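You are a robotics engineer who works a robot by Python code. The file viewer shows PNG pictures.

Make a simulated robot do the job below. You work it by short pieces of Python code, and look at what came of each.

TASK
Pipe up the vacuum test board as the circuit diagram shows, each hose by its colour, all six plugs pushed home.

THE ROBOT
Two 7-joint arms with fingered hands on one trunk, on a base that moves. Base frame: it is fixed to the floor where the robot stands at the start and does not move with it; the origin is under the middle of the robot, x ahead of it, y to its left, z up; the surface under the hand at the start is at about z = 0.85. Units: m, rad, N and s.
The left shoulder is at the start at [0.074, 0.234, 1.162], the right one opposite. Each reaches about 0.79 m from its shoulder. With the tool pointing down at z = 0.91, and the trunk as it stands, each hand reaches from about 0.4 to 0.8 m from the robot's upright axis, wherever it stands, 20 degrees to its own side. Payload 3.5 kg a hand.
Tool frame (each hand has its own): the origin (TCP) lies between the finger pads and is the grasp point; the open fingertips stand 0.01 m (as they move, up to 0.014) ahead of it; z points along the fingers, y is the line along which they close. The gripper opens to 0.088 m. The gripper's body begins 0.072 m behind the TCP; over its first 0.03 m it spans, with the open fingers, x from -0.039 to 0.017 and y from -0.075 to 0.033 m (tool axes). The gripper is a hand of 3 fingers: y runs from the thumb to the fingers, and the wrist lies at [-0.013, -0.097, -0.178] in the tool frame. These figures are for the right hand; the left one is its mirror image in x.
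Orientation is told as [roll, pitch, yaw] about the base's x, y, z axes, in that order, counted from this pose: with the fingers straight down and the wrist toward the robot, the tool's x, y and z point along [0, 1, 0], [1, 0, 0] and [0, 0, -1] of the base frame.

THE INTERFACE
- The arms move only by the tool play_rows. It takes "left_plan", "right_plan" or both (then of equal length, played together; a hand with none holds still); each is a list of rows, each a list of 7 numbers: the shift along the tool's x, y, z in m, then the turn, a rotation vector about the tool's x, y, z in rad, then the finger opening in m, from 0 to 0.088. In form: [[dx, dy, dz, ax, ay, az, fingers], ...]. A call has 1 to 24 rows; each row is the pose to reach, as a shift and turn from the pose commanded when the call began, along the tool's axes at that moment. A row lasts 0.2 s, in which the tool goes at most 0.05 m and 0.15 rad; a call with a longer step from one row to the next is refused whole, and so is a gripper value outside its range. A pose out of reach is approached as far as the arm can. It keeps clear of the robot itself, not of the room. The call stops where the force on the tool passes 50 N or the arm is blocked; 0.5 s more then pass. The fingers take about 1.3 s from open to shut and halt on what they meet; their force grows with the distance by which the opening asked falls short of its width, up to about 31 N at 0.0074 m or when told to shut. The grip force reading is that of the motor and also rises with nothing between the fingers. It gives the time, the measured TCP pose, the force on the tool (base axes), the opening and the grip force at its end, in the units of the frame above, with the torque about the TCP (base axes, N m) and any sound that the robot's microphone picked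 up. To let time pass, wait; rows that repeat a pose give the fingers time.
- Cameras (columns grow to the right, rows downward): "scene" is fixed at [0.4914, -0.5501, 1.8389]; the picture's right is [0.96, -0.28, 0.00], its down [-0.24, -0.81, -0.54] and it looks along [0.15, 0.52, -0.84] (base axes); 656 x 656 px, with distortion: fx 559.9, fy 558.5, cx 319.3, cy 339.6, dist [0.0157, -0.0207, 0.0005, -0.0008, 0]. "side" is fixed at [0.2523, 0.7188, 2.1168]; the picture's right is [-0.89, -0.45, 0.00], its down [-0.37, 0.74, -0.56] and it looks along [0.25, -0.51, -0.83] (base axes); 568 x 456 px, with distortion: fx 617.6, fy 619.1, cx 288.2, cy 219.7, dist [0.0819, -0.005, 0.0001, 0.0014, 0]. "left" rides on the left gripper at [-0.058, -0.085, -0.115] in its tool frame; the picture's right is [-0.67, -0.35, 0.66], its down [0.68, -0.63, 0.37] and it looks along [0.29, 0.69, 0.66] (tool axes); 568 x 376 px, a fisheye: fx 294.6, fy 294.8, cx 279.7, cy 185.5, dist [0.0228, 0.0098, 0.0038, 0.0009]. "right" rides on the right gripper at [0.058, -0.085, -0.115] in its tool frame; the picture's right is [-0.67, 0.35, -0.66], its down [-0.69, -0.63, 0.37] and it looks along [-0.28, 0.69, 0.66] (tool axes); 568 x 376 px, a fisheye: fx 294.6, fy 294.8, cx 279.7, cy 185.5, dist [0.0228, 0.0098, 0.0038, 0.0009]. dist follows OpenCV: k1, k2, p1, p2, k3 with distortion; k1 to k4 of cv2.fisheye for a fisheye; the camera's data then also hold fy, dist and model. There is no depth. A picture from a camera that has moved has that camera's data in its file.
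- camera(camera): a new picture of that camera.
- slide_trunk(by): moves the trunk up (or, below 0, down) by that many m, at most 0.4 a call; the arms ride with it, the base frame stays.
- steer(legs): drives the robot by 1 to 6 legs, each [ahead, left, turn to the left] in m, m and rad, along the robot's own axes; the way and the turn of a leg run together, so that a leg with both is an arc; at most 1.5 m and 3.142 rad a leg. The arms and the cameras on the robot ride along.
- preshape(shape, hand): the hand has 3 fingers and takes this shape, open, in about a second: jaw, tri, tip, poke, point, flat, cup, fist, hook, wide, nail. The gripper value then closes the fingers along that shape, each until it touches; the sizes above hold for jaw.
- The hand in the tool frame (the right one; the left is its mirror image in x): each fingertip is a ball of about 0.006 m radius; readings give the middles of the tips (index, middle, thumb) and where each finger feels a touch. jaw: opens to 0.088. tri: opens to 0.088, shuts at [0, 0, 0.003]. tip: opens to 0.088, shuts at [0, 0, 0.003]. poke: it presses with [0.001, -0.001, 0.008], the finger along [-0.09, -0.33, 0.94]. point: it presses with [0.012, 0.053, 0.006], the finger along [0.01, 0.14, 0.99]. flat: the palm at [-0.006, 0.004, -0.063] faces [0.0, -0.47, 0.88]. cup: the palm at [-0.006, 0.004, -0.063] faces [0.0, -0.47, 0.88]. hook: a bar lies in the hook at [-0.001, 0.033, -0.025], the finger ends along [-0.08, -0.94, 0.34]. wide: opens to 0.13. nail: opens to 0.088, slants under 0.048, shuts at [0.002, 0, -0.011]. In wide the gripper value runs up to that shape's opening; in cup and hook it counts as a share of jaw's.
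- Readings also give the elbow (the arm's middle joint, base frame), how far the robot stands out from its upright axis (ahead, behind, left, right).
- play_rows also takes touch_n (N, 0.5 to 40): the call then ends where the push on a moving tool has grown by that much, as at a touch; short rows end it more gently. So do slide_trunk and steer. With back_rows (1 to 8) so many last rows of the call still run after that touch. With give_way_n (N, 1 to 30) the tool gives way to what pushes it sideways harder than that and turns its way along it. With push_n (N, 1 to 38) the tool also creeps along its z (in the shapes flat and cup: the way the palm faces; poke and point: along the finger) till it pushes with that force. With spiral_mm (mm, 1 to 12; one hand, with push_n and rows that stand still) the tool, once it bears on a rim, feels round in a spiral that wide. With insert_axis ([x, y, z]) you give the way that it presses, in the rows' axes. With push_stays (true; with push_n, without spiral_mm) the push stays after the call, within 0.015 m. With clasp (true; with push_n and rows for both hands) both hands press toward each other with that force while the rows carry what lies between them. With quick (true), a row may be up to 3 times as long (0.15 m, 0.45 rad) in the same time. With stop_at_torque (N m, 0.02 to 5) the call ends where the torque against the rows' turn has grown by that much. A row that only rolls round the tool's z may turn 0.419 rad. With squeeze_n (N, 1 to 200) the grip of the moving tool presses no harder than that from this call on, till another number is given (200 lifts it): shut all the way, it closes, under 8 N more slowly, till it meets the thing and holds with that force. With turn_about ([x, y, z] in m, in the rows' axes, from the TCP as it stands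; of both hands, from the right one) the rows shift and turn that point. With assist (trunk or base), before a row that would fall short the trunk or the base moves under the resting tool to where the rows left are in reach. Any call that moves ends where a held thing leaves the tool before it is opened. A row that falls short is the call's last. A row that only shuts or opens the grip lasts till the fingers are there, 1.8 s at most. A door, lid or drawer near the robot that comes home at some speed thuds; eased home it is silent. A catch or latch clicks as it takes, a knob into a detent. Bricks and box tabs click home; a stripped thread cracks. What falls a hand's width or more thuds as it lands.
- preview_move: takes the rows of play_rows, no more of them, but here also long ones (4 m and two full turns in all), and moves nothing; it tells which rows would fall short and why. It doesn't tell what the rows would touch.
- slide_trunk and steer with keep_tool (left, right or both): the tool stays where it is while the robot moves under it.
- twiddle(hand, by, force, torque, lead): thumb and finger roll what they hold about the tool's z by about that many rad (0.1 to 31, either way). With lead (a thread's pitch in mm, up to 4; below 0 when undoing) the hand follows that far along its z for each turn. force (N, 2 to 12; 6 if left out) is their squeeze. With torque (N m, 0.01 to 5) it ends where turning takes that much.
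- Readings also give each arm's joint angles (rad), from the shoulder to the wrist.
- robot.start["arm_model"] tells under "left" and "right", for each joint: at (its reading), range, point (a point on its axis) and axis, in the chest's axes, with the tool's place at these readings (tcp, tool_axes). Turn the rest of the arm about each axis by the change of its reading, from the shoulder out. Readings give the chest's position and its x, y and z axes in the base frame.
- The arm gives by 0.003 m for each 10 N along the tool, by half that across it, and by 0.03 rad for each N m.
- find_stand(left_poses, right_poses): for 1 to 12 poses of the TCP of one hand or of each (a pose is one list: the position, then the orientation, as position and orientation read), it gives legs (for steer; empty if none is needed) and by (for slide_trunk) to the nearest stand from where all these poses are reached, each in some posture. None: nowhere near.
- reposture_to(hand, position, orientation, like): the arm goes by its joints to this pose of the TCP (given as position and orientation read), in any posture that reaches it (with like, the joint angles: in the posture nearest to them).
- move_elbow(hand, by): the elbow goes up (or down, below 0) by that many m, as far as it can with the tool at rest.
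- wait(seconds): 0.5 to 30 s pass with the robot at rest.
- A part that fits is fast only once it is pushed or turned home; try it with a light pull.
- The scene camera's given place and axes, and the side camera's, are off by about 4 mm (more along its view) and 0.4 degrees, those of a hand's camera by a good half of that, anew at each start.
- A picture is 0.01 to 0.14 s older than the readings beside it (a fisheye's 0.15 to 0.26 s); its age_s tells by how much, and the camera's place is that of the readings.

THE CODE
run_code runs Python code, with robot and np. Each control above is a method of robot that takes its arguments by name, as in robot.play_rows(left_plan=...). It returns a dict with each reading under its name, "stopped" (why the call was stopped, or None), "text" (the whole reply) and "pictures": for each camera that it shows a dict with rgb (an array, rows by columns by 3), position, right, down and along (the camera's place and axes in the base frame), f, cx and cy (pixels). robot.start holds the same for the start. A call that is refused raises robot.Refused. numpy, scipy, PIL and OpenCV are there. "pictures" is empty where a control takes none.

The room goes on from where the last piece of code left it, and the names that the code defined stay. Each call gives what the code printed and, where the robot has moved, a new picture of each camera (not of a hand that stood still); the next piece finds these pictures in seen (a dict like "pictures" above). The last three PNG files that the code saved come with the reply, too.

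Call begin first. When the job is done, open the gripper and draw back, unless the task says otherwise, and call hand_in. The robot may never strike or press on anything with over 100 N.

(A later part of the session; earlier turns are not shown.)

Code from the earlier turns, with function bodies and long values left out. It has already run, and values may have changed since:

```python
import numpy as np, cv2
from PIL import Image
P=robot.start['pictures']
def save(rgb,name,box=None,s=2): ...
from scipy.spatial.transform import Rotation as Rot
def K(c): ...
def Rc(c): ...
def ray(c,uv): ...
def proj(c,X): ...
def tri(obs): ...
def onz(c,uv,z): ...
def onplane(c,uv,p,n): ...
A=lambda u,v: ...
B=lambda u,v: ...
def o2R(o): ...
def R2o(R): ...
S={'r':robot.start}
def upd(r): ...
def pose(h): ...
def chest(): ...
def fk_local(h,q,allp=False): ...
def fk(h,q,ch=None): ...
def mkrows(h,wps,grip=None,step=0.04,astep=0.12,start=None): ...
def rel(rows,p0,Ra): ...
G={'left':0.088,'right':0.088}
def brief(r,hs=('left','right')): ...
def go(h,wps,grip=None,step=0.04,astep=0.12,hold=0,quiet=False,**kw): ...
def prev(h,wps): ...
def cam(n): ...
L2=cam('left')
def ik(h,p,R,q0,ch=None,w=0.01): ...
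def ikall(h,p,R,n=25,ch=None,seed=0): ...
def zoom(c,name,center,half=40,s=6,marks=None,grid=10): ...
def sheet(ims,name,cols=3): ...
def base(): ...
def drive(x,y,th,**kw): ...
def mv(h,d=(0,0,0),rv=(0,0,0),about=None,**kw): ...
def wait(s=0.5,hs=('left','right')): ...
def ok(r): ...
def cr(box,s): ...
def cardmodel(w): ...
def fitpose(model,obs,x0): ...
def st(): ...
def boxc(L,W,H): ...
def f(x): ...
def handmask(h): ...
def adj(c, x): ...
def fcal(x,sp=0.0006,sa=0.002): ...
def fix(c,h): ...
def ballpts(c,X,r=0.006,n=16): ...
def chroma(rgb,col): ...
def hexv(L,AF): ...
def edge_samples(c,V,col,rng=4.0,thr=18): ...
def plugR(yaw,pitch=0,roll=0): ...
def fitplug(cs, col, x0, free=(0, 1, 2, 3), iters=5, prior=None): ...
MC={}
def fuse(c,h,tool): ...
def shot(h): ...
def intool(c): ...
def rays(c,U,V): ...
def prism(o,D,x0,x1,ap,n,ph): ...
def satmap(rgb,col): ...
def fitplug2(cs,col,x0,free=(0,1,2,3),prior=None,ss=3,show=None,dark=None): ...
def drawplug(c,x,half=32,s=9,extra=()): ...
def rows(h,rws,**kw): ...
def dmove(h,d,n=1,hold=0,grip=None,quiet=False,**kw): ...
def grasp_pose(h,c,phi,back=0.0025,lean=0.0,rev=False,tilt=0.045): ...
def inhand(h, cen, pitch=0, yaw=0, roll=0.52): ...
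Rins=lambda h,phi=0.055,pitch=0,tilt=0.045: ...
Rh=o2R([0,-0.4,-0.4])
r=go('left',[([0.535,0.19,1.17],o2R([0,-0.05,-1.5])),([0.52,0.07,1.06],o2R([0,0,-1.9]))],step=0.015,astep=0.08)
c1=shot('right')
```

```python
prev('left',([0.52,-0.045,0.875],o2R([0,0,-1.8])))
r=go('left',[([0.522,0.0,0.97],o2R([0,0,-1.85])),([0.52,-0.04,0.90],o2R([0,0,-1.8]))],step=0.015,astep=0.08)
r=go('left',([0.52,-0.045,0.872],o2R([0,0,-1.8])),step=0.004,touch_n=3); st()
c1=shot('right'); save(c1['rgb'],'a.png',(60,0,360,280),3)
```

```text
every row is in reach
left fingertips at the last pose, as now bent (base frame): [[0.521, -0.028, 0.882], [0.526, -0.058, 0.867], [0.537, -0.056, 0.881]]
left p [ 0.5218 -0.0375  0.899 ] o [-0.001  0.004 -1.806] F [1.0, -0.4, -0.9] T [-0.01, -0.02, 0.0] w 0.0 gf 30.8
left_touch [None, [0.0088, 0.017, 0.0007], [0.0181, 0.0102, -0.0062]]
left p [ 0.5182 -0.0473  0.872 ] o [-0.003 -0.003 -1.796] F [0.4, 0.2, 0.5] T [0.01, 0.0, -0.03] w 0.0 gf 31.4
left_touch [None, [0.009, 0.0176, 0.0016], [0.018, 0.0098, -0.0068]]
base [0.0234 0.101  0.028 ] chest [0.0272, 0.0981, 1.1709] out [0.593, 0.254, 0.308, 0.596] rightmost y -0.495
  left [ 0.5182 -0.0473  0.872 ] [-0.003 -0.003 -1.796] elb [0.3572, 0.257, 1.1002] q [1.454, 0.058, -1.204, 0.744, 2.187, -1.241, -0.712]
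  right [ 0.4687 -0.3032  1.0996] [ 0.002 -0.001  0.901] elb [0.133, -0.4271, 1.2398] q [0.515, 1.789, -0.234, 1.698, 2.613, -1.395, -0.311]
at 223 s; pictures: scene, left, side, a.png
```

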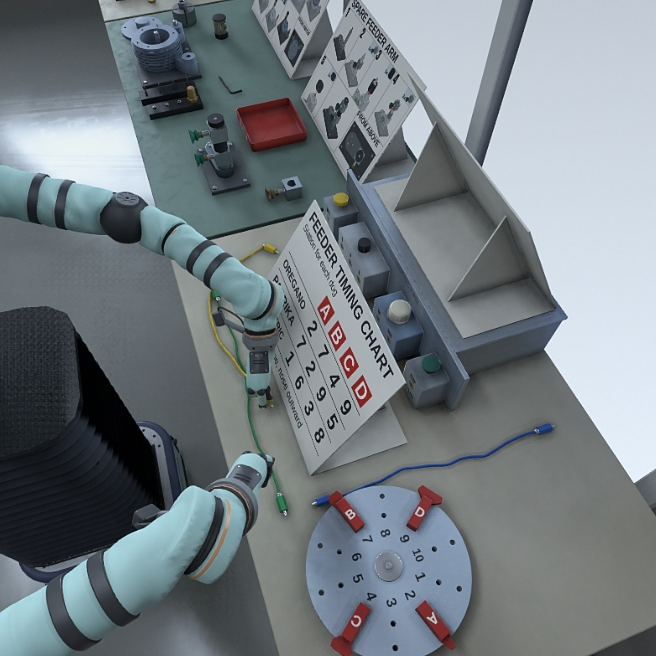

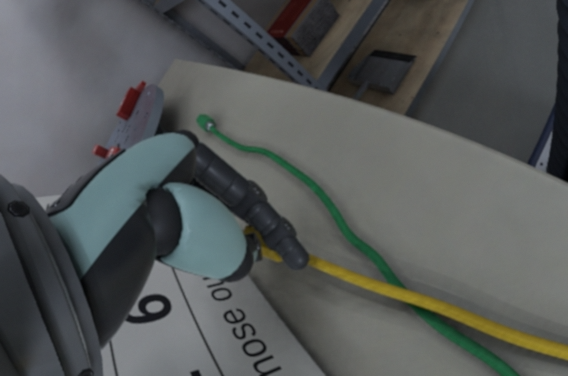

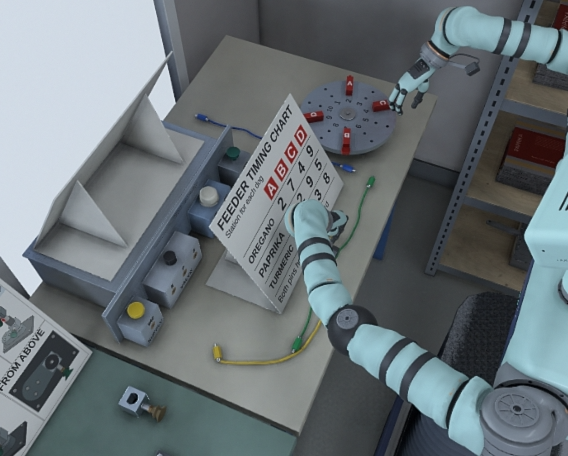

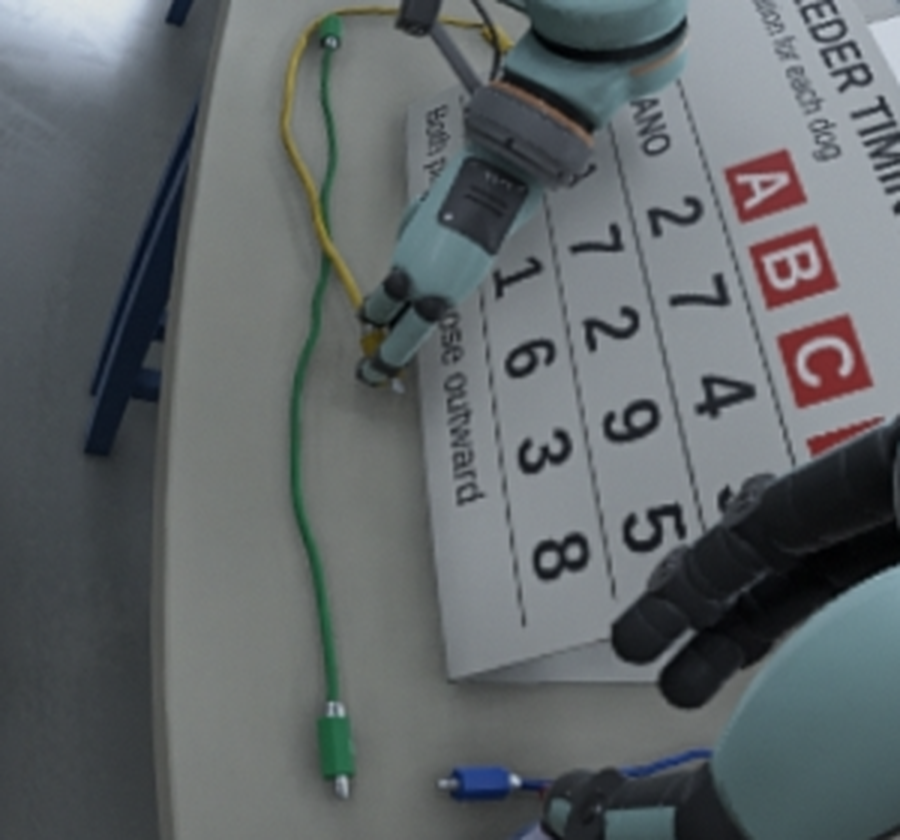

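```python
dmove('left',[0,0,0],grip=0.05,hold=5)
dmove('left',[-0.01,0.01,0.08],n=6)
ok(go('left',([0.50,0.20,1.02],o2R([0,0,-1.5])),step=0.03)); st()
```

```text
left p [ 0.5183 -0.047   0.8721] o [-0.003 -0.003 -1.796] F [-0.6, 0.7, -0.3] T [-0.02, -0.05, -0.01] w 0.0496 gf 0.0
left p [ 0.5104 -0.0361  0.9521] o [-0.002 -0.003 -1.796] F [1.2, -0.8, -0.3] T [0.04, 0.01, 0.04] w 0.0496 gf 0.1
left p [0.497  0.1997 1.0191] o [ 0.003 -0.003 -1.498] F [-0.3, -1.1, -1.4] T [-0.02, -0.01, -0.01] w 0.0495 gf 0.1
base [0.0234 0.101  0.028 ] chest [0.0281, 0.1002, 1.172] out [0.541, 0.254, 0.478, 0.594] rightmost y -0.493
  left [0.497  0.1997 1.0191] [ 0.003 -0.003 -1.498] elb [0.318, 0.5219, 1.1949] q [1.461, 1.04, -1.176, 1.749, 2.286, -1.203, -0.272]
  right [ 0.4688 -0.303   1.0996] [ 0.002 -0.001  0.901] elb [0.1345, -0.4264, 1.2374] q [0.515, 1.787, -0.234, 1.695, 2.615, -1.396, -0.314]
at 229 s; pictures: scene, left, side
```

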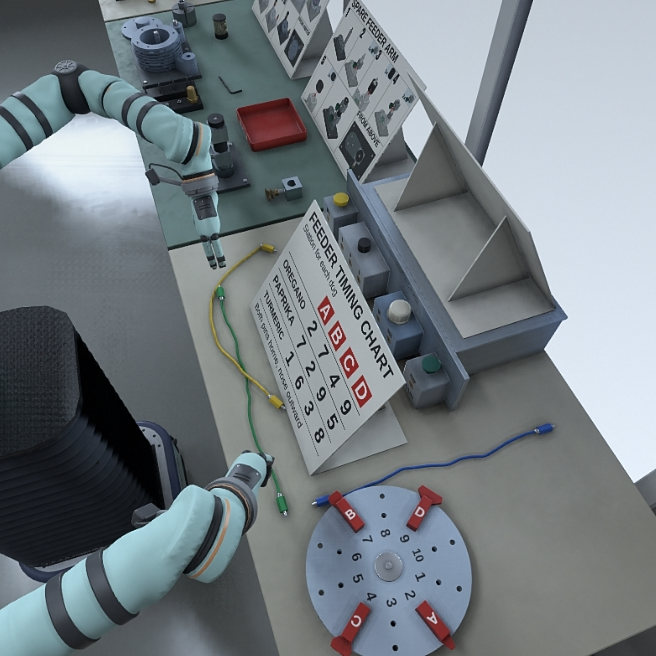

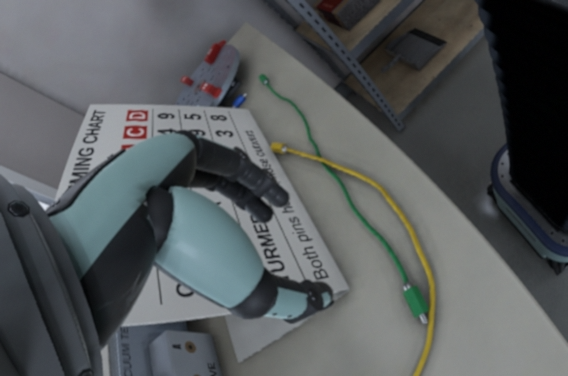

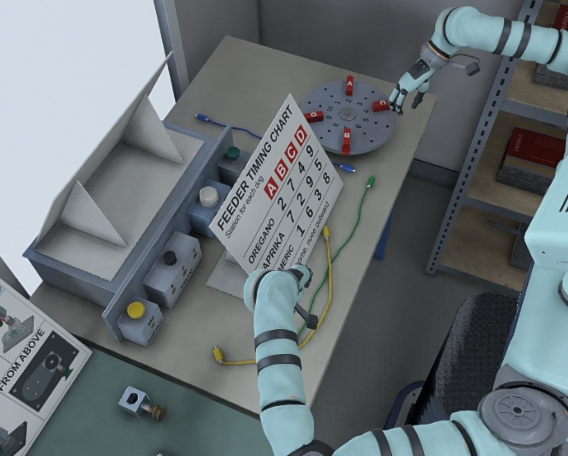

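```python
ok(go('right',([0.44,-0.22,1.14],o2R([0,0,0.9])),step=0.03,quiet=True))
ok(go('left',([0.50,0.30,1.02],o2R([0,0,-1.5])),step=0.03,quiet=True))
ok(drive(0.135,0.085,0.03)); st()
PV=[]
for p,o in (([0.66,0.37,0.96],[0,0,-1.0]),([0.70,0.40,0.93],[0,0,-1.2]),([0.68,0.33,0.93],[0,0,-0.8]),([0.70,0.42,0.99],[0,0,-1.5])):
    r=ok(go('left',(p,o2R(o)),step=0.025,hold=1,quiet=True)); print(r['left_elbow'],pose('left')[0]-p); PV.append(shot('left'))
sheet([Image.fromarray(c['rgb']) for c in PV],'a.png',2)
```

```text
base [0.1281, 0.0841, 0.022] None chest [0.1369, 0.0828, 1.1735]
base [0.1281 0.0841 0.022 ] chest [0.1369, 0.0828, 1.1735] out [0.552, 0.239, 0.527, 0.598] rightmost y -0.514
  left [0.6124 0.2824 1.0196] [ 0.     0.003 -1.497] elb [0.3822, 0.5517, 1.2003] q [1.346, 1.23, -1.115, 1.705, 2.459, -1.319, -0.494]
  right [ 0.5505 -0.2338  1.1409] [-0.001 -0.001  0.899] elb [0.2437, -0.4399, 1.2581] q [0.661, 1.817, -0.223, 1.953, 2.543, -1.356, -0.005]
[0.354, 0.5747, 1.1787] [-0.0005 -0.001  -0.0028]
[0.3916, 0.5424, 1.1439] [-0.0004  0.0032  0.0032]
[0.3848, 0.5512, 1.1744] [ 0.0015 -0.0026  0.    ]
[0.4122, 0.5215, 1.1735] [-0.002   0.0006 -0.0005]
at 241 s; pictures: scene, right, left, side, a.png
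```

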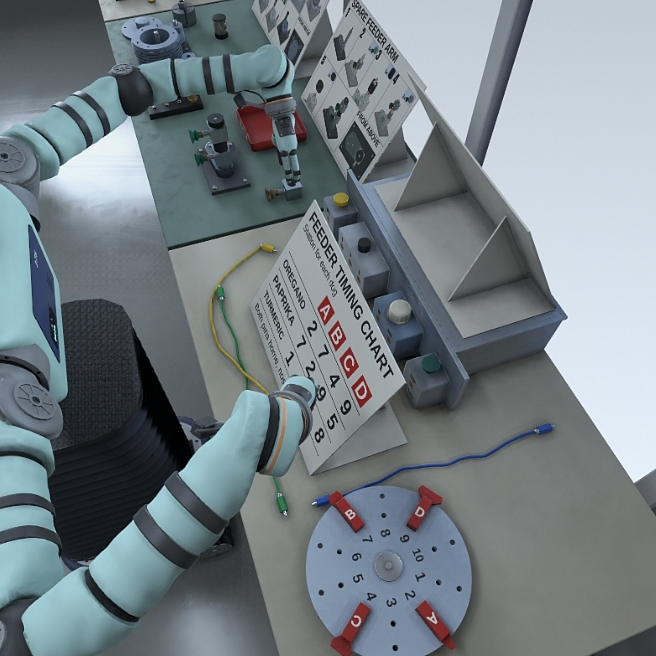

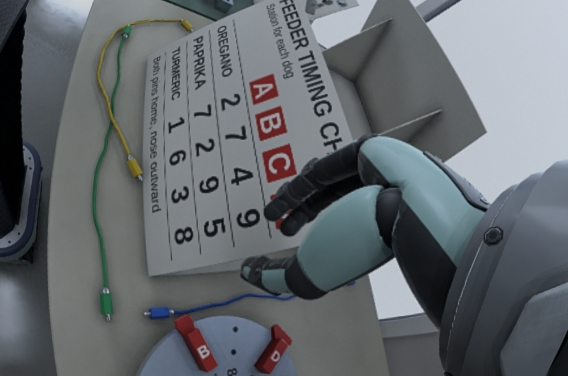

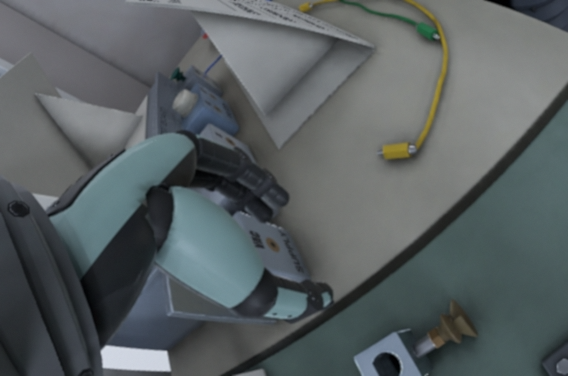

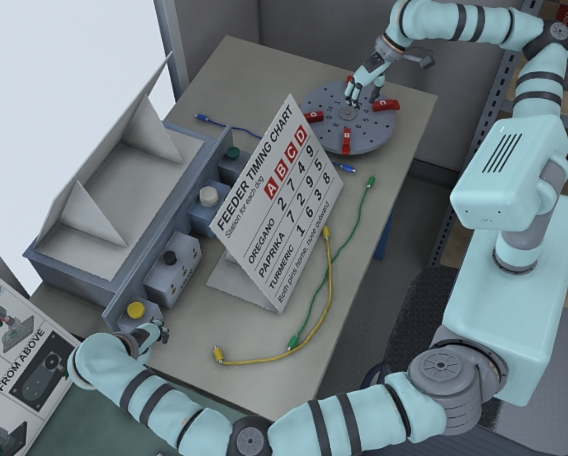

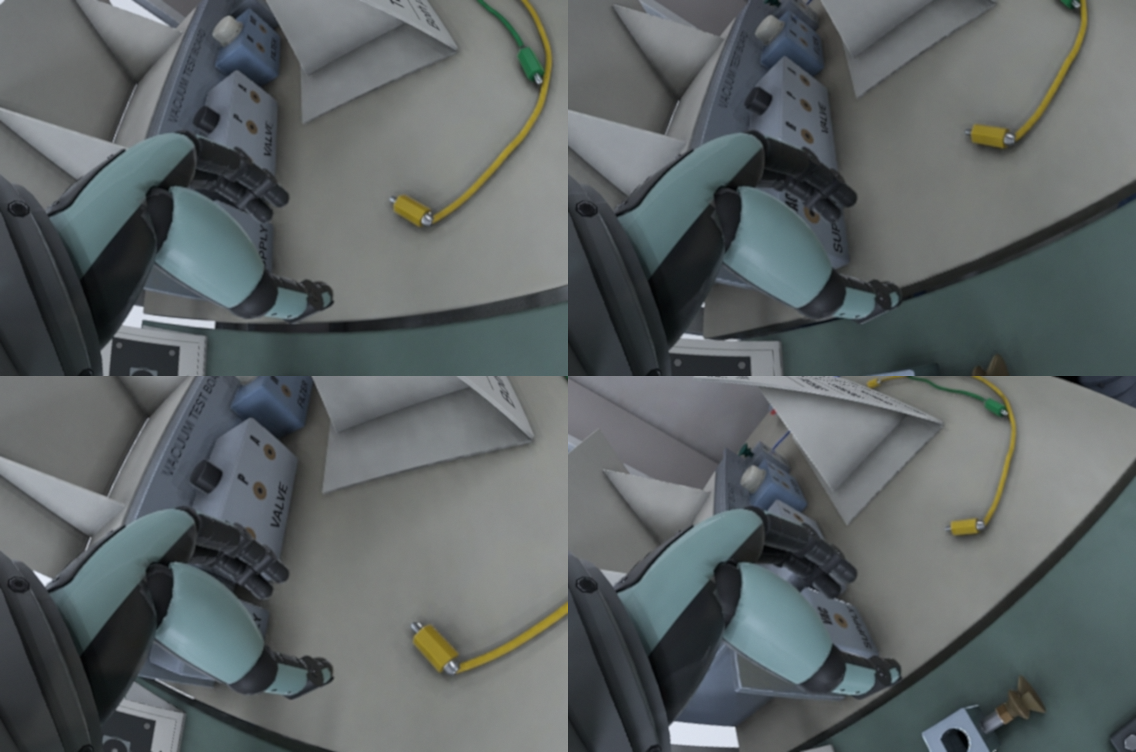

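```python
def viewpose(h,X,o,uv,dist):
    R=o2R(o); c=dict(P[h]); c['position']=np.zeros(3); c['right'],c['down'],c['along']=(R@MC[h][1]).T
    _,d=ray(c,uv); return np.array(X)-d*dist-R@MC[h][0],R
VAC0=[0.783,0.346,0.895]
cand=[([0,0,-0.4],(300,110),0.22),([0,0,-0.9],(330,130),0.19),([0,0,-0.1],(230,80),0.24),([0,-0.3,-0.6],(360,220),0.24),([0,0,-1.2],(320,120),0.2),([0,-0.3,-0.1],(350,200),0.24)]
for o,uv,d in cand: print(o,viewpose('left',VAC0,o,uv,d)[0])
```

```text
[0, 0, -0.4] [0.7157 0.4247 0.9124]
[0, 0, -0.9] [0.79   0.4208 0.9122]
[0, 0, -0.1] [0.6508 0.3856 0.8729]
[0, -0.3, -0.6] [0.743  0.3947 0.9722]
[0, 0, -1.2] [0.8067 0.428  0.912 ]
[0, -0.3, -0.1] [0.7133 0.3755 0.9595]
at 241 s; pictures: none, as the robot has not moved
```

```python
PV2=[]
for p,o in (([0.745,0.44,0.96],[0,0,-0.85]),([0.71,0.425,0.925],[0,0,-0.4]),([0.735,0.395,0.975],[0,-0.3,-0.6]),([0.71,0.375,0.96],[0,-0.3,-0.1]),([0.66,0.39,0.91],[0,-0.1,-0.1])):
    r=ok(go('left',(p,o2R(o)),step=0.025,hold=1,quiet=True)); print(r['left_elbow'],pose('left')[0]-p); PV2.append(shot('left'))
def findport(c,X,half=None):
    uv=proj(c,X); dist=np.linalg.norm(np.array(X)-c['position']); half=half or int(c['f']*0.013/dist)+2
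    for it in range(2):
        u0,v0=int(round(uv[0]))-half,int(round(uv[1]))-half
        if u0<0 or v0<0 or u0+2*half>=c['rgb'].shape[1] or v0+2*half>=c['rgb'].shape[0]: return None
        a=cv2.GaussianBlur(c['rgb'].astype(np.float32),(0,0),0.6)[v0:v0+2*half+1,u0:u0+2*half+1]
        m=cv2.resize((a[...,0]-a[...,2])/(a.mean(-1)+10),None,fx=4,fy=4,interpolation=cv2.INTER_CUBIC)
        lo=np.median(m);hi=np.percentile(m,99)
        if hi-lo<0.25: return None
        b=(m>(lo+hi)/2).astype(np.uint8)
        cs_,_=cv2.findContours(b,cv2.RETR_EXTERNAL,cv2.CHAIN_APPROX_NONE); cc=cv2.convexHull(max(cs_,key=cv2.contourArea))
        Mo=cv2.moments(cc); uv=np.array([u0+(Mo['m10']/Mo['m00']+.5)/4-.5,v0+(Mo['m01']/Mo['m00']+.5)/4-.5])
    return uv
ims=[];ob=[]
for c in PV2+[PV[3]]:
    uv=findport(c,VAC0); print(uv)
    if uv is not None: ob.append((c,uv))
    ims.append(zoom(c,None,proj(c,VAC0),25,8,[uv] if uv is not None else []))
sheet(ims,'a.png'); print(tri(ob))
```

```text
[0.4023, 0.5314, 1.1562] [ 0.0018  0.0007 -0.001 ]
[0.3608, 0.5711, 1.1725] [-0.0029 -0.0007  0.    ]
[0.353, 0.5778, 1.1569] [ 0.0022 -0.0003  0.0003]
[0.3436, 0.5804, 1.1455] [ 0.0011 -0.0005  0.0001]
[0.3274, 0.5863, 1.1501] [-0.0013  0.     -0.0021]
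[331.9019 143.3033]
[313.8769 116.1896]
[368.5545 218.2325]
[356.3038 203.4009]
[284.2982 112.5833]
[272.2592 244.4622]
(array([0.7734, 0.3432, 0.8946]), [0.0011837065557273449, 0.000519181791722376, 0.0010053512854794468, 0.0008695415345277336, 0.0009675576297635758, 0.00046100752756672743])
at 249 s; pictures: scene, left, side, a.png
```

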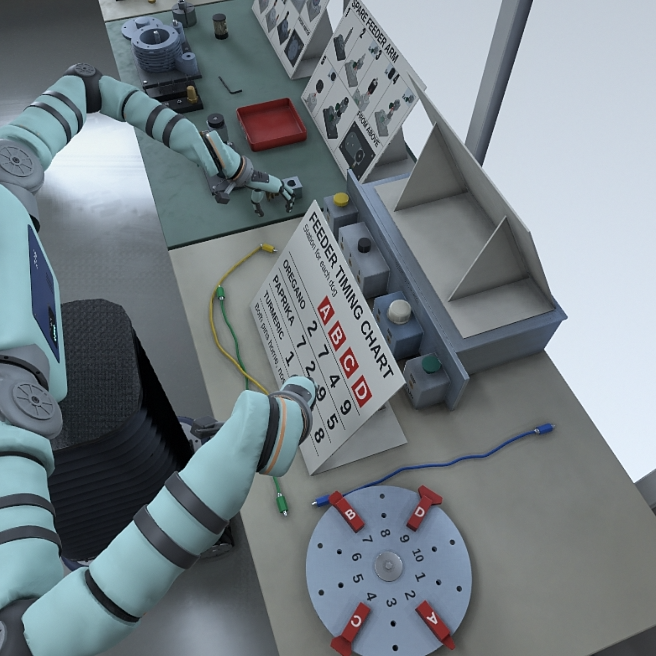

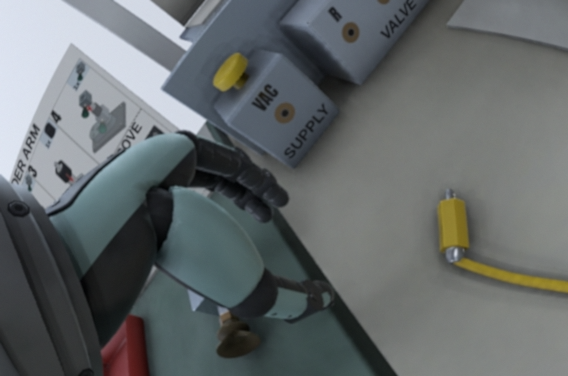

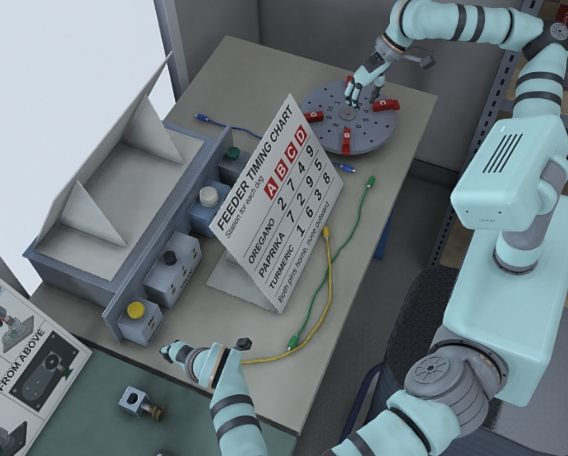

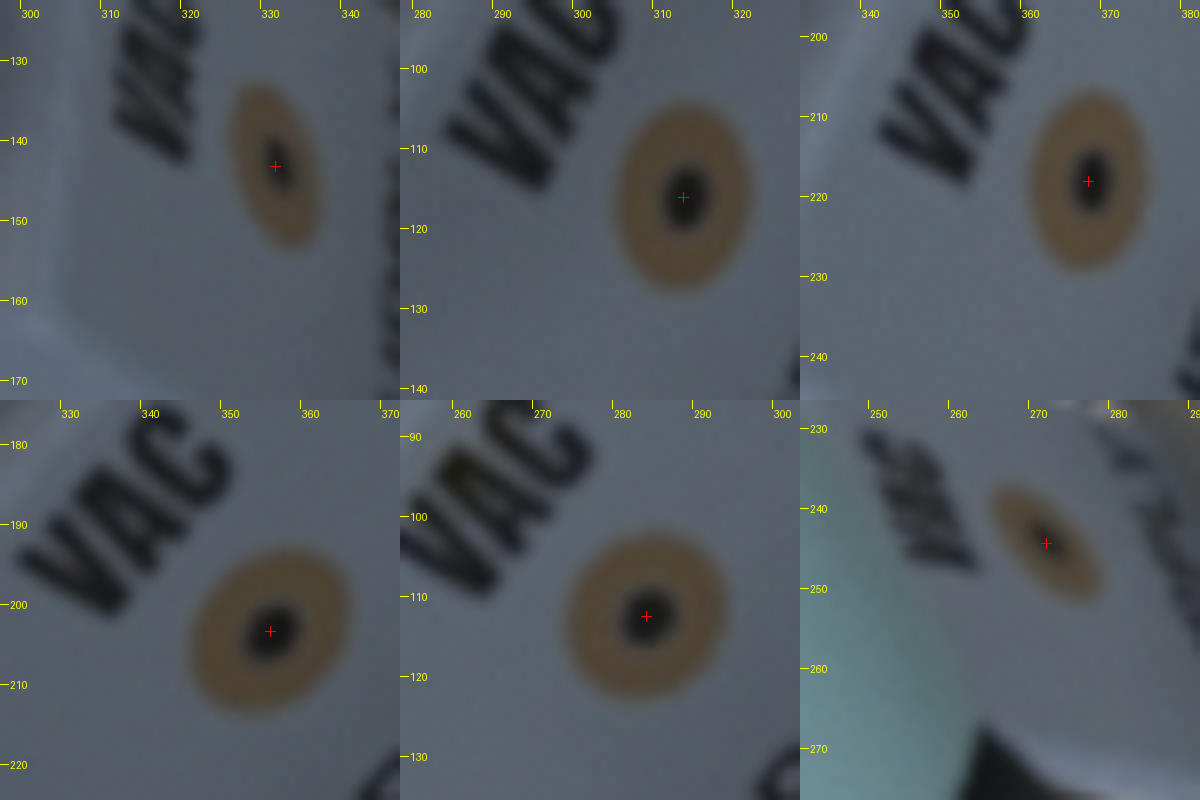

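```python
PORT={'VAC':tri(ob)[0]}
hm={'left':handmask('left'),'right':handmask('right')}
def portobs(cs,X):
    ob=[]
    for c in cs:
        q=proj(c,X)
        if not(8<q[0]<560 and 8<q[1]<368) or not hm[c['hand']][int(q[1]),int(q[0])]: continue
        uv=findport(c,X)
        if uv is not None: ob.append((c,uv))
    return ob
allv=PV+PV2+[fix(L2,'left')]
for n,X in (('R',[0.778,0.253,0.895]),('P',[0.781,0.203,0.895]),('A',[0.784,0.153,0.895]),('F1',[0.79,0.044,0.895]),('F2',[0.793,-0.006,0.895])):
    ob=portobs(allv,X)
    if len(ob)>1:
        Xn,e=tri(ob); print(n,Xn,np.round(e,4)); PORT[n]=Xn
c=PV2[-1]; a=onz(c,(454,225),0.857); b=onz(c,(451,190),0.857); print(a,b,np.arctan2(*(b-a)[1::-1]))
x,e=fitplug2([PV[0],PV[2],PV2[-1],PV[3]],'y',[a[0],a[1],0.857,np.arctan2(*(b-a)[1::-1])],free=(0,1,2,3)); print(x,e)
sheet([drawplug(cc,x,36,6) for cc in (PV[0],PV[2],PV2[-1],PV[3])]+[zoom(PV[0],None,(255,45),36,6)],'a.png',3)
```

```text
R [0.7801 0.2524 0.8936] [0.0005 0.0016 0.0003 0.0017 0.001  0.0011]
P [0.7829 0.2023 0.894 ] [0.001  0.0006 0.0015 0.0021 0.002  0.0014 0.0012]
A [0.7862 0.1516 0.8938] [0.001  0.0007 0.0015 0.0022 0.0022 0.0016 0.0013]
F1 [0.7872 0.052  0.8983] [0.0008 0.0012 0.001  0.0015 0.0004]
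F2 [ 0.7931 -0.0048  0.8963] [0.0006 0.0006]
[0.6234 0.3267 0.857 ] [0.639  0.3128 0.857 ] -0.7288037802979597
[ 0.6237  0.3276  0.858  -0.7129  0.      0.      0.0255  0.0138] 0.28908708691596985
at 249 s; pictures: a.png
```

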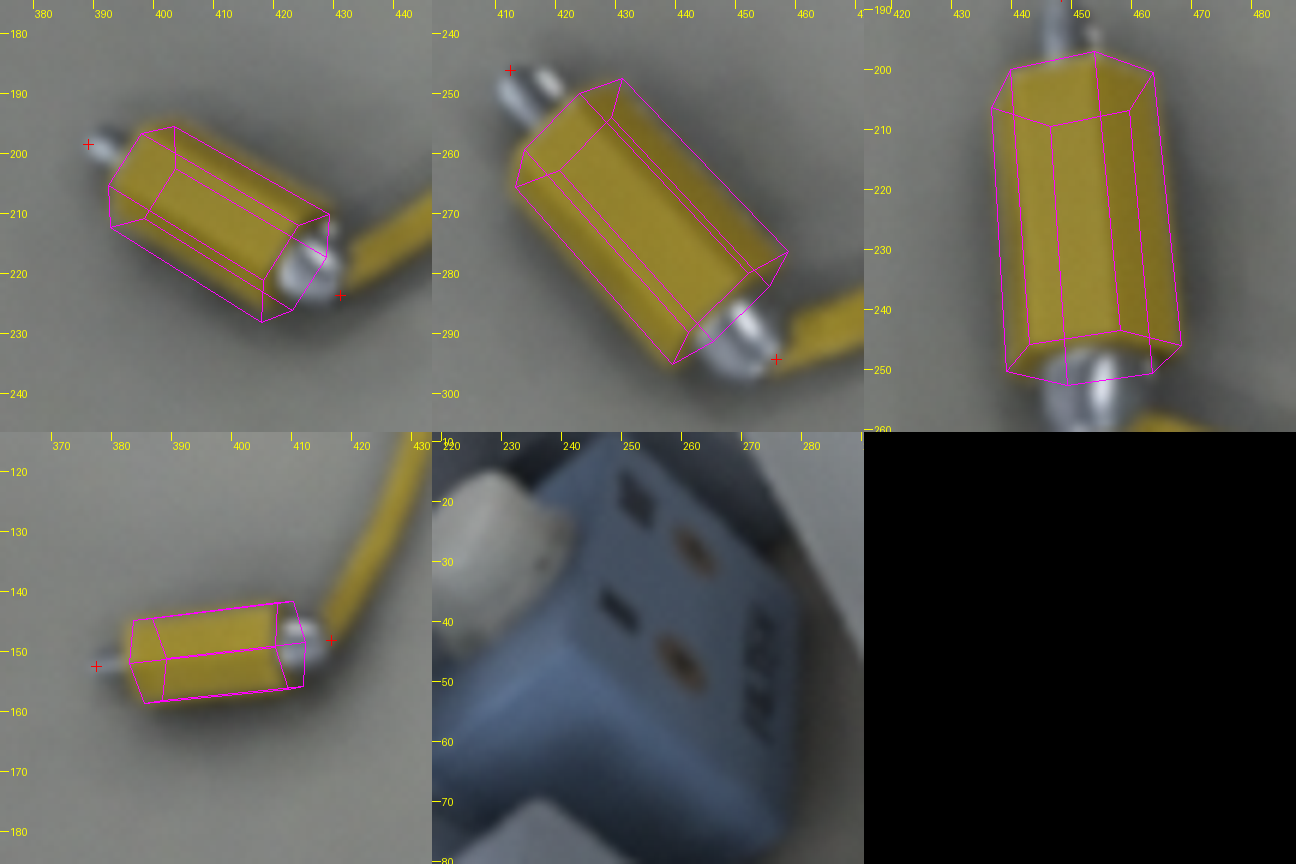

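```python
def pick(h,x,back=0.0008,sq=20,rev=False,op=0.026,approach=0.04):
    pg,Rg=grasp_pose(h,[x[0],x[1],0.857],x[3],back=back,rev=rev)
    ok(go(h,(pg+[0,0,approach],Rg),step=0.025,grip=op,hold=1,quiet=True))
    ok(go(h,(pg+[0,0,0.012],Rg),step=0.008,hold=1,quiet=True))
    c=shot(h); e=pg+[0,0,0.012]-c['tool'][0]; print('pre err',e)
    p,R=pose(h); d=R.T@np.r_[e[:2],0]; dz=R.T@np.array([0,0,-0.001])
    r=rows(h,[list(d)+[0,0,0,op]]+[list(d+dz*i)+[0,0,0,op] for i in range(2,20)],touch_n=3)
    print('touch z',pose(h)[0],r['stopped'] is not None,r.get(h+'_touch'))
    if pose(h)[0][2]>0.8635: print('touched too high'); return None
    rows(h,[[0,0,0,0,0,0,op]]*2,push_n=5)
    r=rows(h,[[0,0,0,0,0,0,0.0]]*5,push_n=5,squeeze_n=sq); brief(r,(h,)); print(r[h+'_fingertips'])
    return r
YA=x.copy()
pg,Rg=grasp_pose('left',[x[0],x[1],0.857],x[3]); 
ok(go('left',[([0.65,0.37,0.94],o2R([0,0,-0.6])),(pg+[0,0,0.06],Rg)],step=0.025,grip=0.026,quiet=True)); st()
r=pick('left',YA)
ca=shot('left'); zoom(ca,'a.png',(295,245),50,7)
```

```text
base [0.1277 0.0842 0.022 ] chest [0.1349, 0.0841, 1.1759] out [0.636, 0.239, 0.473, 0.598] rightmost y -0.514
  left [0.62   0.3308 0.9237] [ 0.002 -0.05  -2.279] elb [0.4257, 0.4985, 1.1303] q [1.222, 0.927, -1.08, 1.169, 2.773, -2.04, -1.154]
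  right [ 0.5497 -0.2353  1.1398] [ 0.001 -0.001  0.899] elb [0.2458, -0.4385, 1.2575] q [0.661, 1.813, -0.227, 1.953, 2.539, -1.356, -0.005]
pre err [-0.0005  0.0007  0.0002]
touch z [0.6218 0.3318 0.8605] True None
left p [0.6215 0.3316 0.861 ] o [-0.002 -0.047 -2.284] F [0.0, 0.5, 3.1] T [0.0, 0.0, 0.0] w 0.0099 gf 8.7
left_touch [[-0.0055, 0.0081, 0.0049], [0.0086, 0.0061, 0.0051], [0.0002, -0.0087, 0.0046]]
[[-0.0048, 0.0114, 0.0039], [0.0094, 0.0114, 0.0045], [-0.0001, -0.0129, 0.0025]]
at 262 s; pictures: scene, left, side, a.png
```

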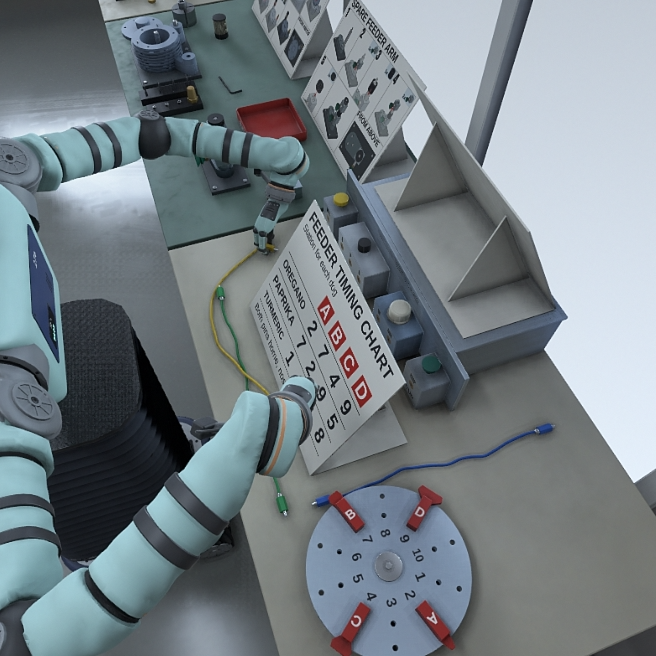

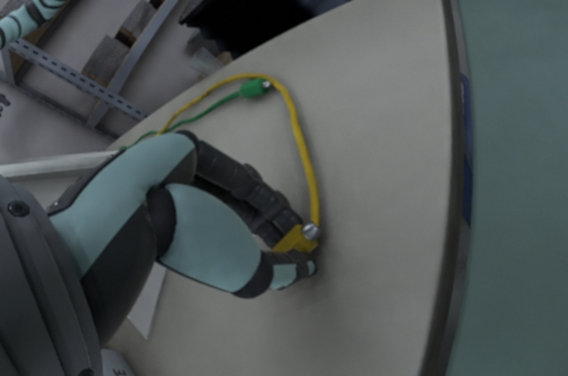

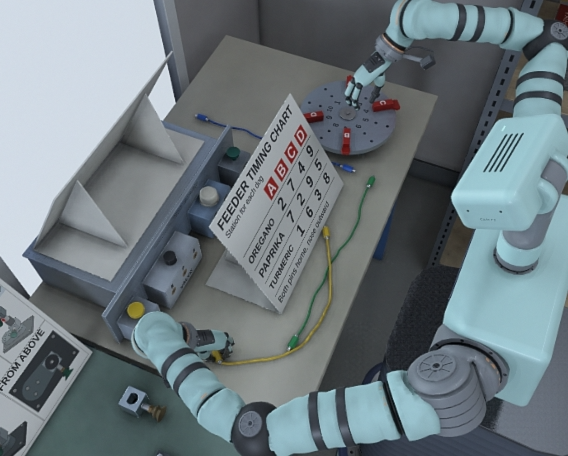

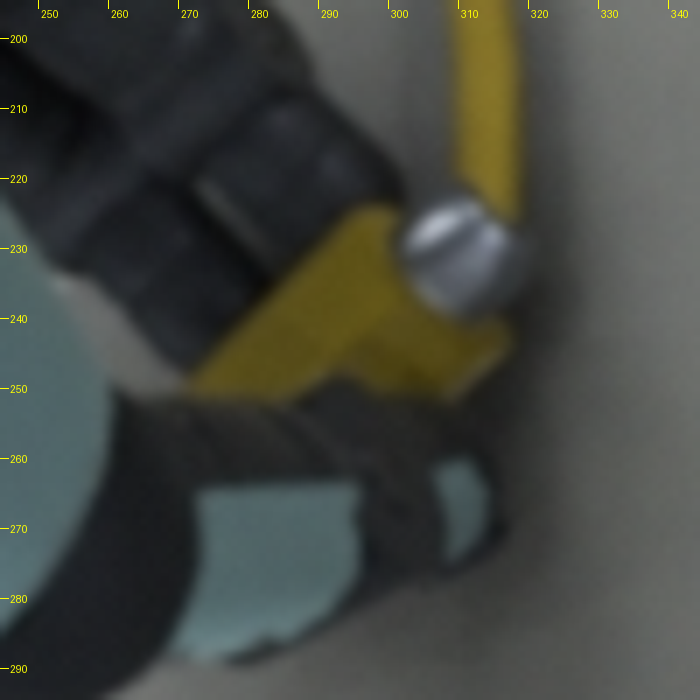

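```python
r=wait(0.5,('left',)); print(r['left_grip_force'])
rows('left',[[0,0,-0.001,0,0,0,0.024]]*3)
rows('left',[[0,0,0,-0.02,0,0,0.024]]*2)
r=rows('left',[[0,0,0,0,0,0,0.024]]*5,push_n=8); brief(r,('left',)); print(r['left_fingertips'])
r=rows('left',[[0,0,0,0,0,0,0.0]]*6,push_n=8,squeeze_n=22); brief(r,('left',)); print(r['left_fingertips'])
ca=shot('left'); zoom(ca,'a.png',(295,245),50,7)
```

```text
left meanF [-0.09, 0.4, 2.98] T [-0.01, 0.0, 0.0] w 0.0116 touch [[-0.005, 0.0072, 0.0061], [0.0091, 0.0076, 0.0049], [-0.0009, -0.0095, 0.0043]]
11.7
left p [0.6233 0.3316 0.8614] o [-0.005 -0.056 -2.285] F [0.3, 1.0, 7.2] T [0.17, -0.1, 0.02] w 0.024 gf 0.0
left_touch [None, None, [-0.0025, -0.0227, 0.01]]
[[-0.0049, 0.0173, 0.0028], [0.0089, 0.0181, 0.0031], [0.0003, -0.0196, 0.0034]]
left p [0.6215 0.3314 0.8605] o [-0.006 -0.06  -2.286] F [-0.7, 0.0, 6.1] T [0.02, 0.02, 0.01] w 0.0073 gf 21.6
left_touch [[-0.0038, 0.0061, 0.004], [0.0075, 0.0059, 0.0039], [0.001, -0.0091, 0.0036]]
[[-0.0034, 0.0092, 0.0038], [0.0089, 0.0089, 0.0033], [0.0007, -0.0125, 0.0012]]
at 268 s; pictures: scene, left, side, a.png
```

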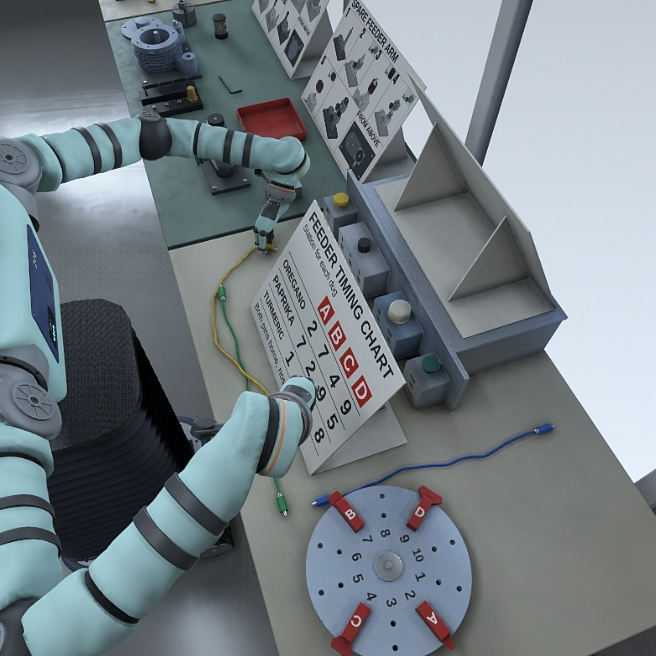

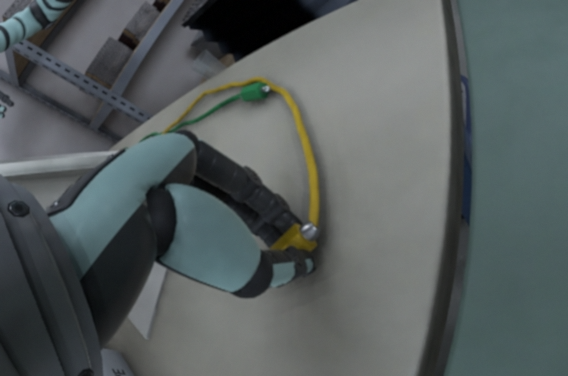

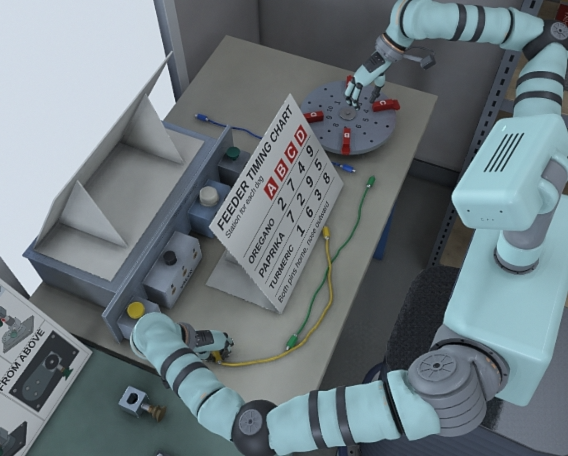

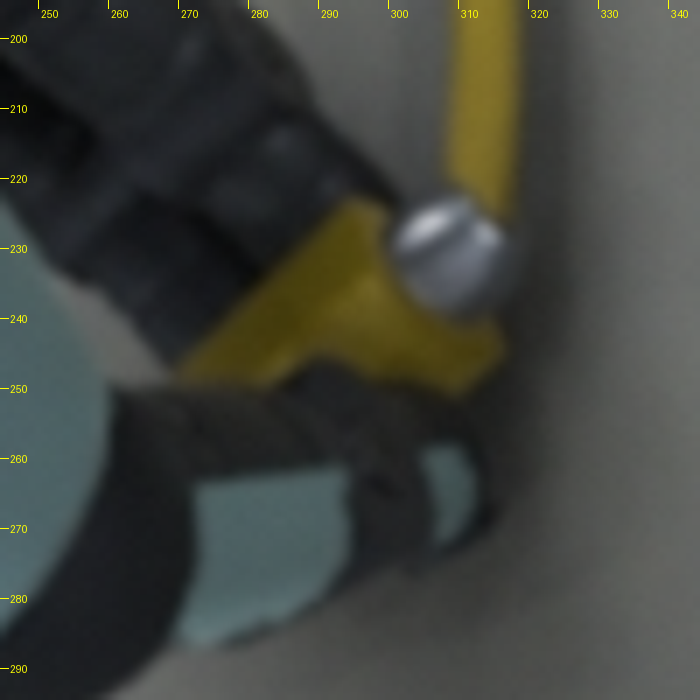

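```python
PHI=0.058; DV=np.array([np.cos(PHI),np.sin(PHI),0]); LV=np.array([-np.sin(PHI),np.cos(PHI),0])
r=dmove('left',[0,0,0.02],n=4); ok(r)
Ri=grasp_pose('left',[0,0,0],PHI,tilt=0.045)[1]
tip=np.array([0.0255,-0.001,0.003])
pre=PORT['VAC']-0.02*DV-Ri@tip; print(pre)
ok(go('left',[([0.66,0.337,0.898],Ri),(pre,Ri)],step=0.012,astep=0.07,hold=1)); print(S['r']['left_fingertips']); st()
cb=shot('left'); ct=intool(cb)
sheet([zoom(ca,None,(290,240),40,8),drawplug(ct,inhand('left',[0.003,-0.001,0.003],roll=0.3),40,8,[proj(cb,PORT['VAC'])])],'a.png')
```

```text
left p [0.6213 0.3313 0.8781] o [-0.006 -0.063 -2.287] F [-1.3, -0.2, 0.5] T [-0.04, -0.01, 0.02] w 0.0068 gf 22.5
left_touch [[-0.0042, 0.0061, 0.004], [0.0079, 0.0058, 0.0043], [0.0, -0.009, 0.0025]]
[0.7281 0.3397 0.8976]
left p [0.7275 0.3399 0.8977] o [ 0.001 -0.05  -1.514] F [-0.2, -0.8, 0.5] T [0.04, 0.0, 0.02] w 0.0063 gf 21.7
left_touch [[-0.0044, 0.007, 0.0044], [0.0111, 0.0062, 0.0041], [0.0007, -0.0094, 0.0023]]
[[-0.0043, 0.0086, 0.0033], [0.0111, 0.0092, 0.0031], [0.0006, -0.0124, 0.0036]]
base [0.1277 0.0842 0.022 ] chest [0.1361, 0.0841, 1.1748] out [0.668, 0.239, 0.433, 0.598] rightmost y -0.514
  left [0.7275 0.3399 0.8977] [ 0.001 -0.05  -1.514] elb [0.4464, 0.4615, 1.1121] q [1.229, 0.768, -0.986, 0.737, 2.51, -1.609, -1.009]
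  right [ 0.551  -0.2346  1.1396] [ 0.001 -0.001  0.899] elb [0.2459, -0.4411, 1.2552] q [0.661, 1.813, -0.227, 1.953, 2.539, -1.356, -0.005]
at 274 s; pictures: scene, left, side, a.png
```

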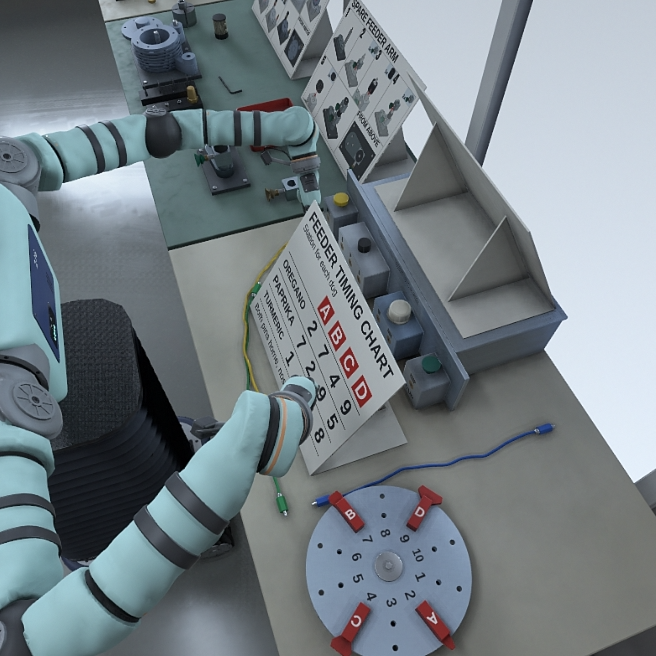

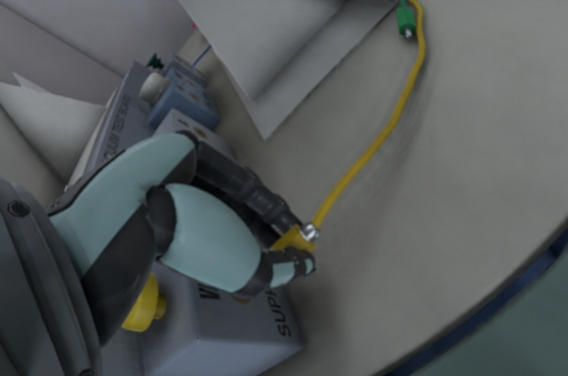

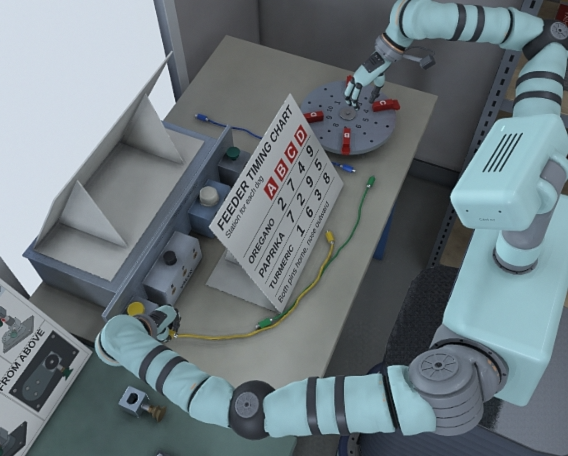

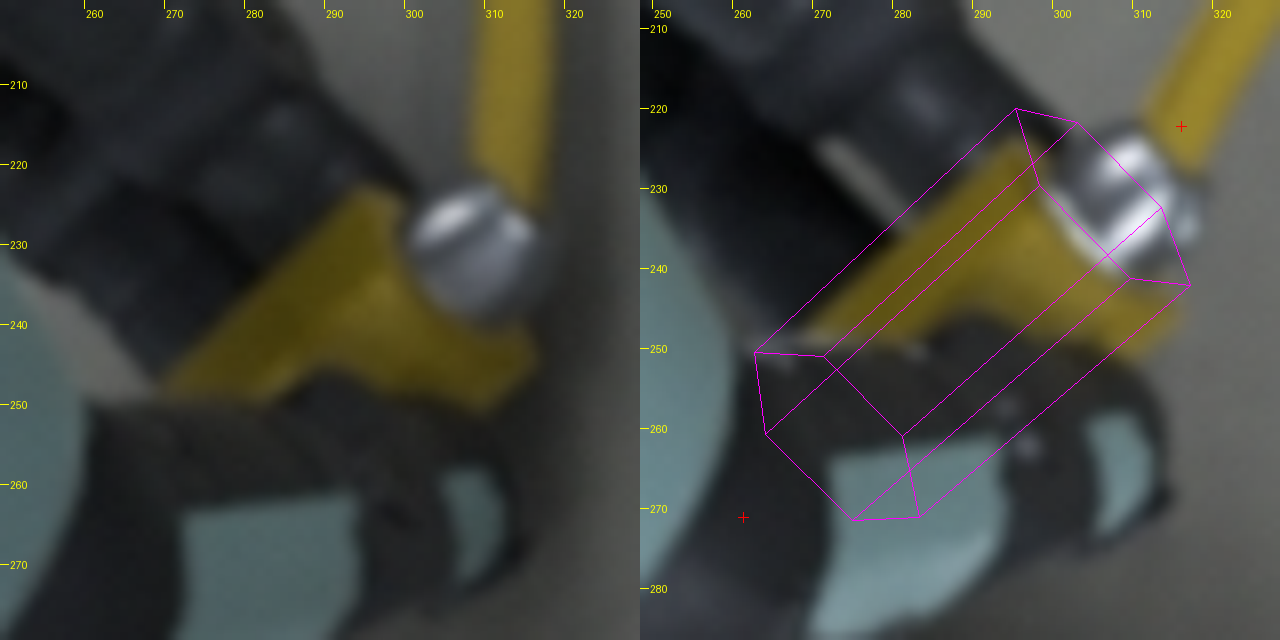

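```python
ok(drive(0.162,0.09,0.022,keep_tool='left')); st()
def align(h,port,tip,gap,R):
    c=shot(h); p,Rm=c['tool']; tgt=port-gap*DV-R@tip
    e=tgt-p; dr=Rot.from_matrix(Rm.T@R).as_rotvec(); print('align err',e,dr)
    n=max(1,int(np.linalg.norm(e)/0.006)+1)
    rws=[list(Rm.T@e*(i+1)/n)+list(dr*(i+1)/n)+[G[h]] for i in range(n)]
    return rows(h,rws+rws[-1:])
def tipnow(h,port,tip):
    c=shot(h); p,R=c['tool']; d=p+R@tip-port; print('tip rel port (depth,left,up)',np.array([d@DV,d@LV,d[2]])); return c
tip=np.array([0.0255,-0.0016,0.004])
align('left',PORT['VAC'],tip,0.008,Ri); tipnow('left',PORT['VAC'],tip)
align('left',PORT['VAC'],tip,0.006,Ri); tipnow('left',PORT['VAC'],tip)
r=dmove('left',DV*0.018,n=18,touch_n=4); c=tipnow('left',PORT['VAC'],tip); wait(0.5,('left',))
zoom(c,'a.png',(280,250),60,7)
```

```text
base [0.1623, 0.0896, 0.028] None chest [0.1709, 0.089, 1.1754]
base [0.1623 0.0896 0.028 ] chest [0.1709, 0.089, 1.1754] out [0.635, 0.244, 0.478, 0.598] rightmost y -0.508
  left [0.7271 0.3404 0.8963] [-0.002 -0.049 -1.512] elb [0.4532, 0.5096, 1.1088] q [1.131, 0.911, -0.976, 1.072, 2.45, -1.48, -0.913]
  right [ 0.5843 -0.2279  1.1387] [ 0.001 -0.001  0.899] elb [0.2761, -0.4331, 1.2565] q [0.661, 1.812, -0.227, 1.953, 2.539, -1.358, -0.003]
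align err [0.0133 0.0002 0.0022] [0.0029 0.     0.0008]
tip rel port (depth,left,up) [-0.0088 -0.0013  0.0002]
align err [ 0.0027  0.0015 -0.0002] [0.0036 0.0008 0.0016]
tip rel port (depth,left,up) [-0.0056  0.0017 -0.0011]
left p [0.7503 0.3421 0.8994] o [ 0.002 -0.041 -1.513] F [-0.2, -2.2, 0.0] T [-0.07, 0.03, -0.06] w 0.0058 gf 22.6
STOPPED: stopped in row 10 (left hand): the force on the tool changed by as much as was asked; the commanded pose now lies on the row's line, as far along as the tool got
left_touch [[-0.0048, 0.0039, 0.0043], [0.0099, 0.0059, 0.0042], [-0.0016, -0.0086, 0.0019]]
tip rel port (depth,left,up) [0.0017 0.0007 0.0004]
left meanF [-0.37, -2.2, -0.6] T [-0.03, -0.01, -0.02] w 0.0058 touch [[-0.0052, 0.0049, 0.004], [0.0096, 0.0069, 0.0041], [-0.0009, -0.0095, 0.0027]]
at 281 s; pictures: scene, right, left, side, a.png
```

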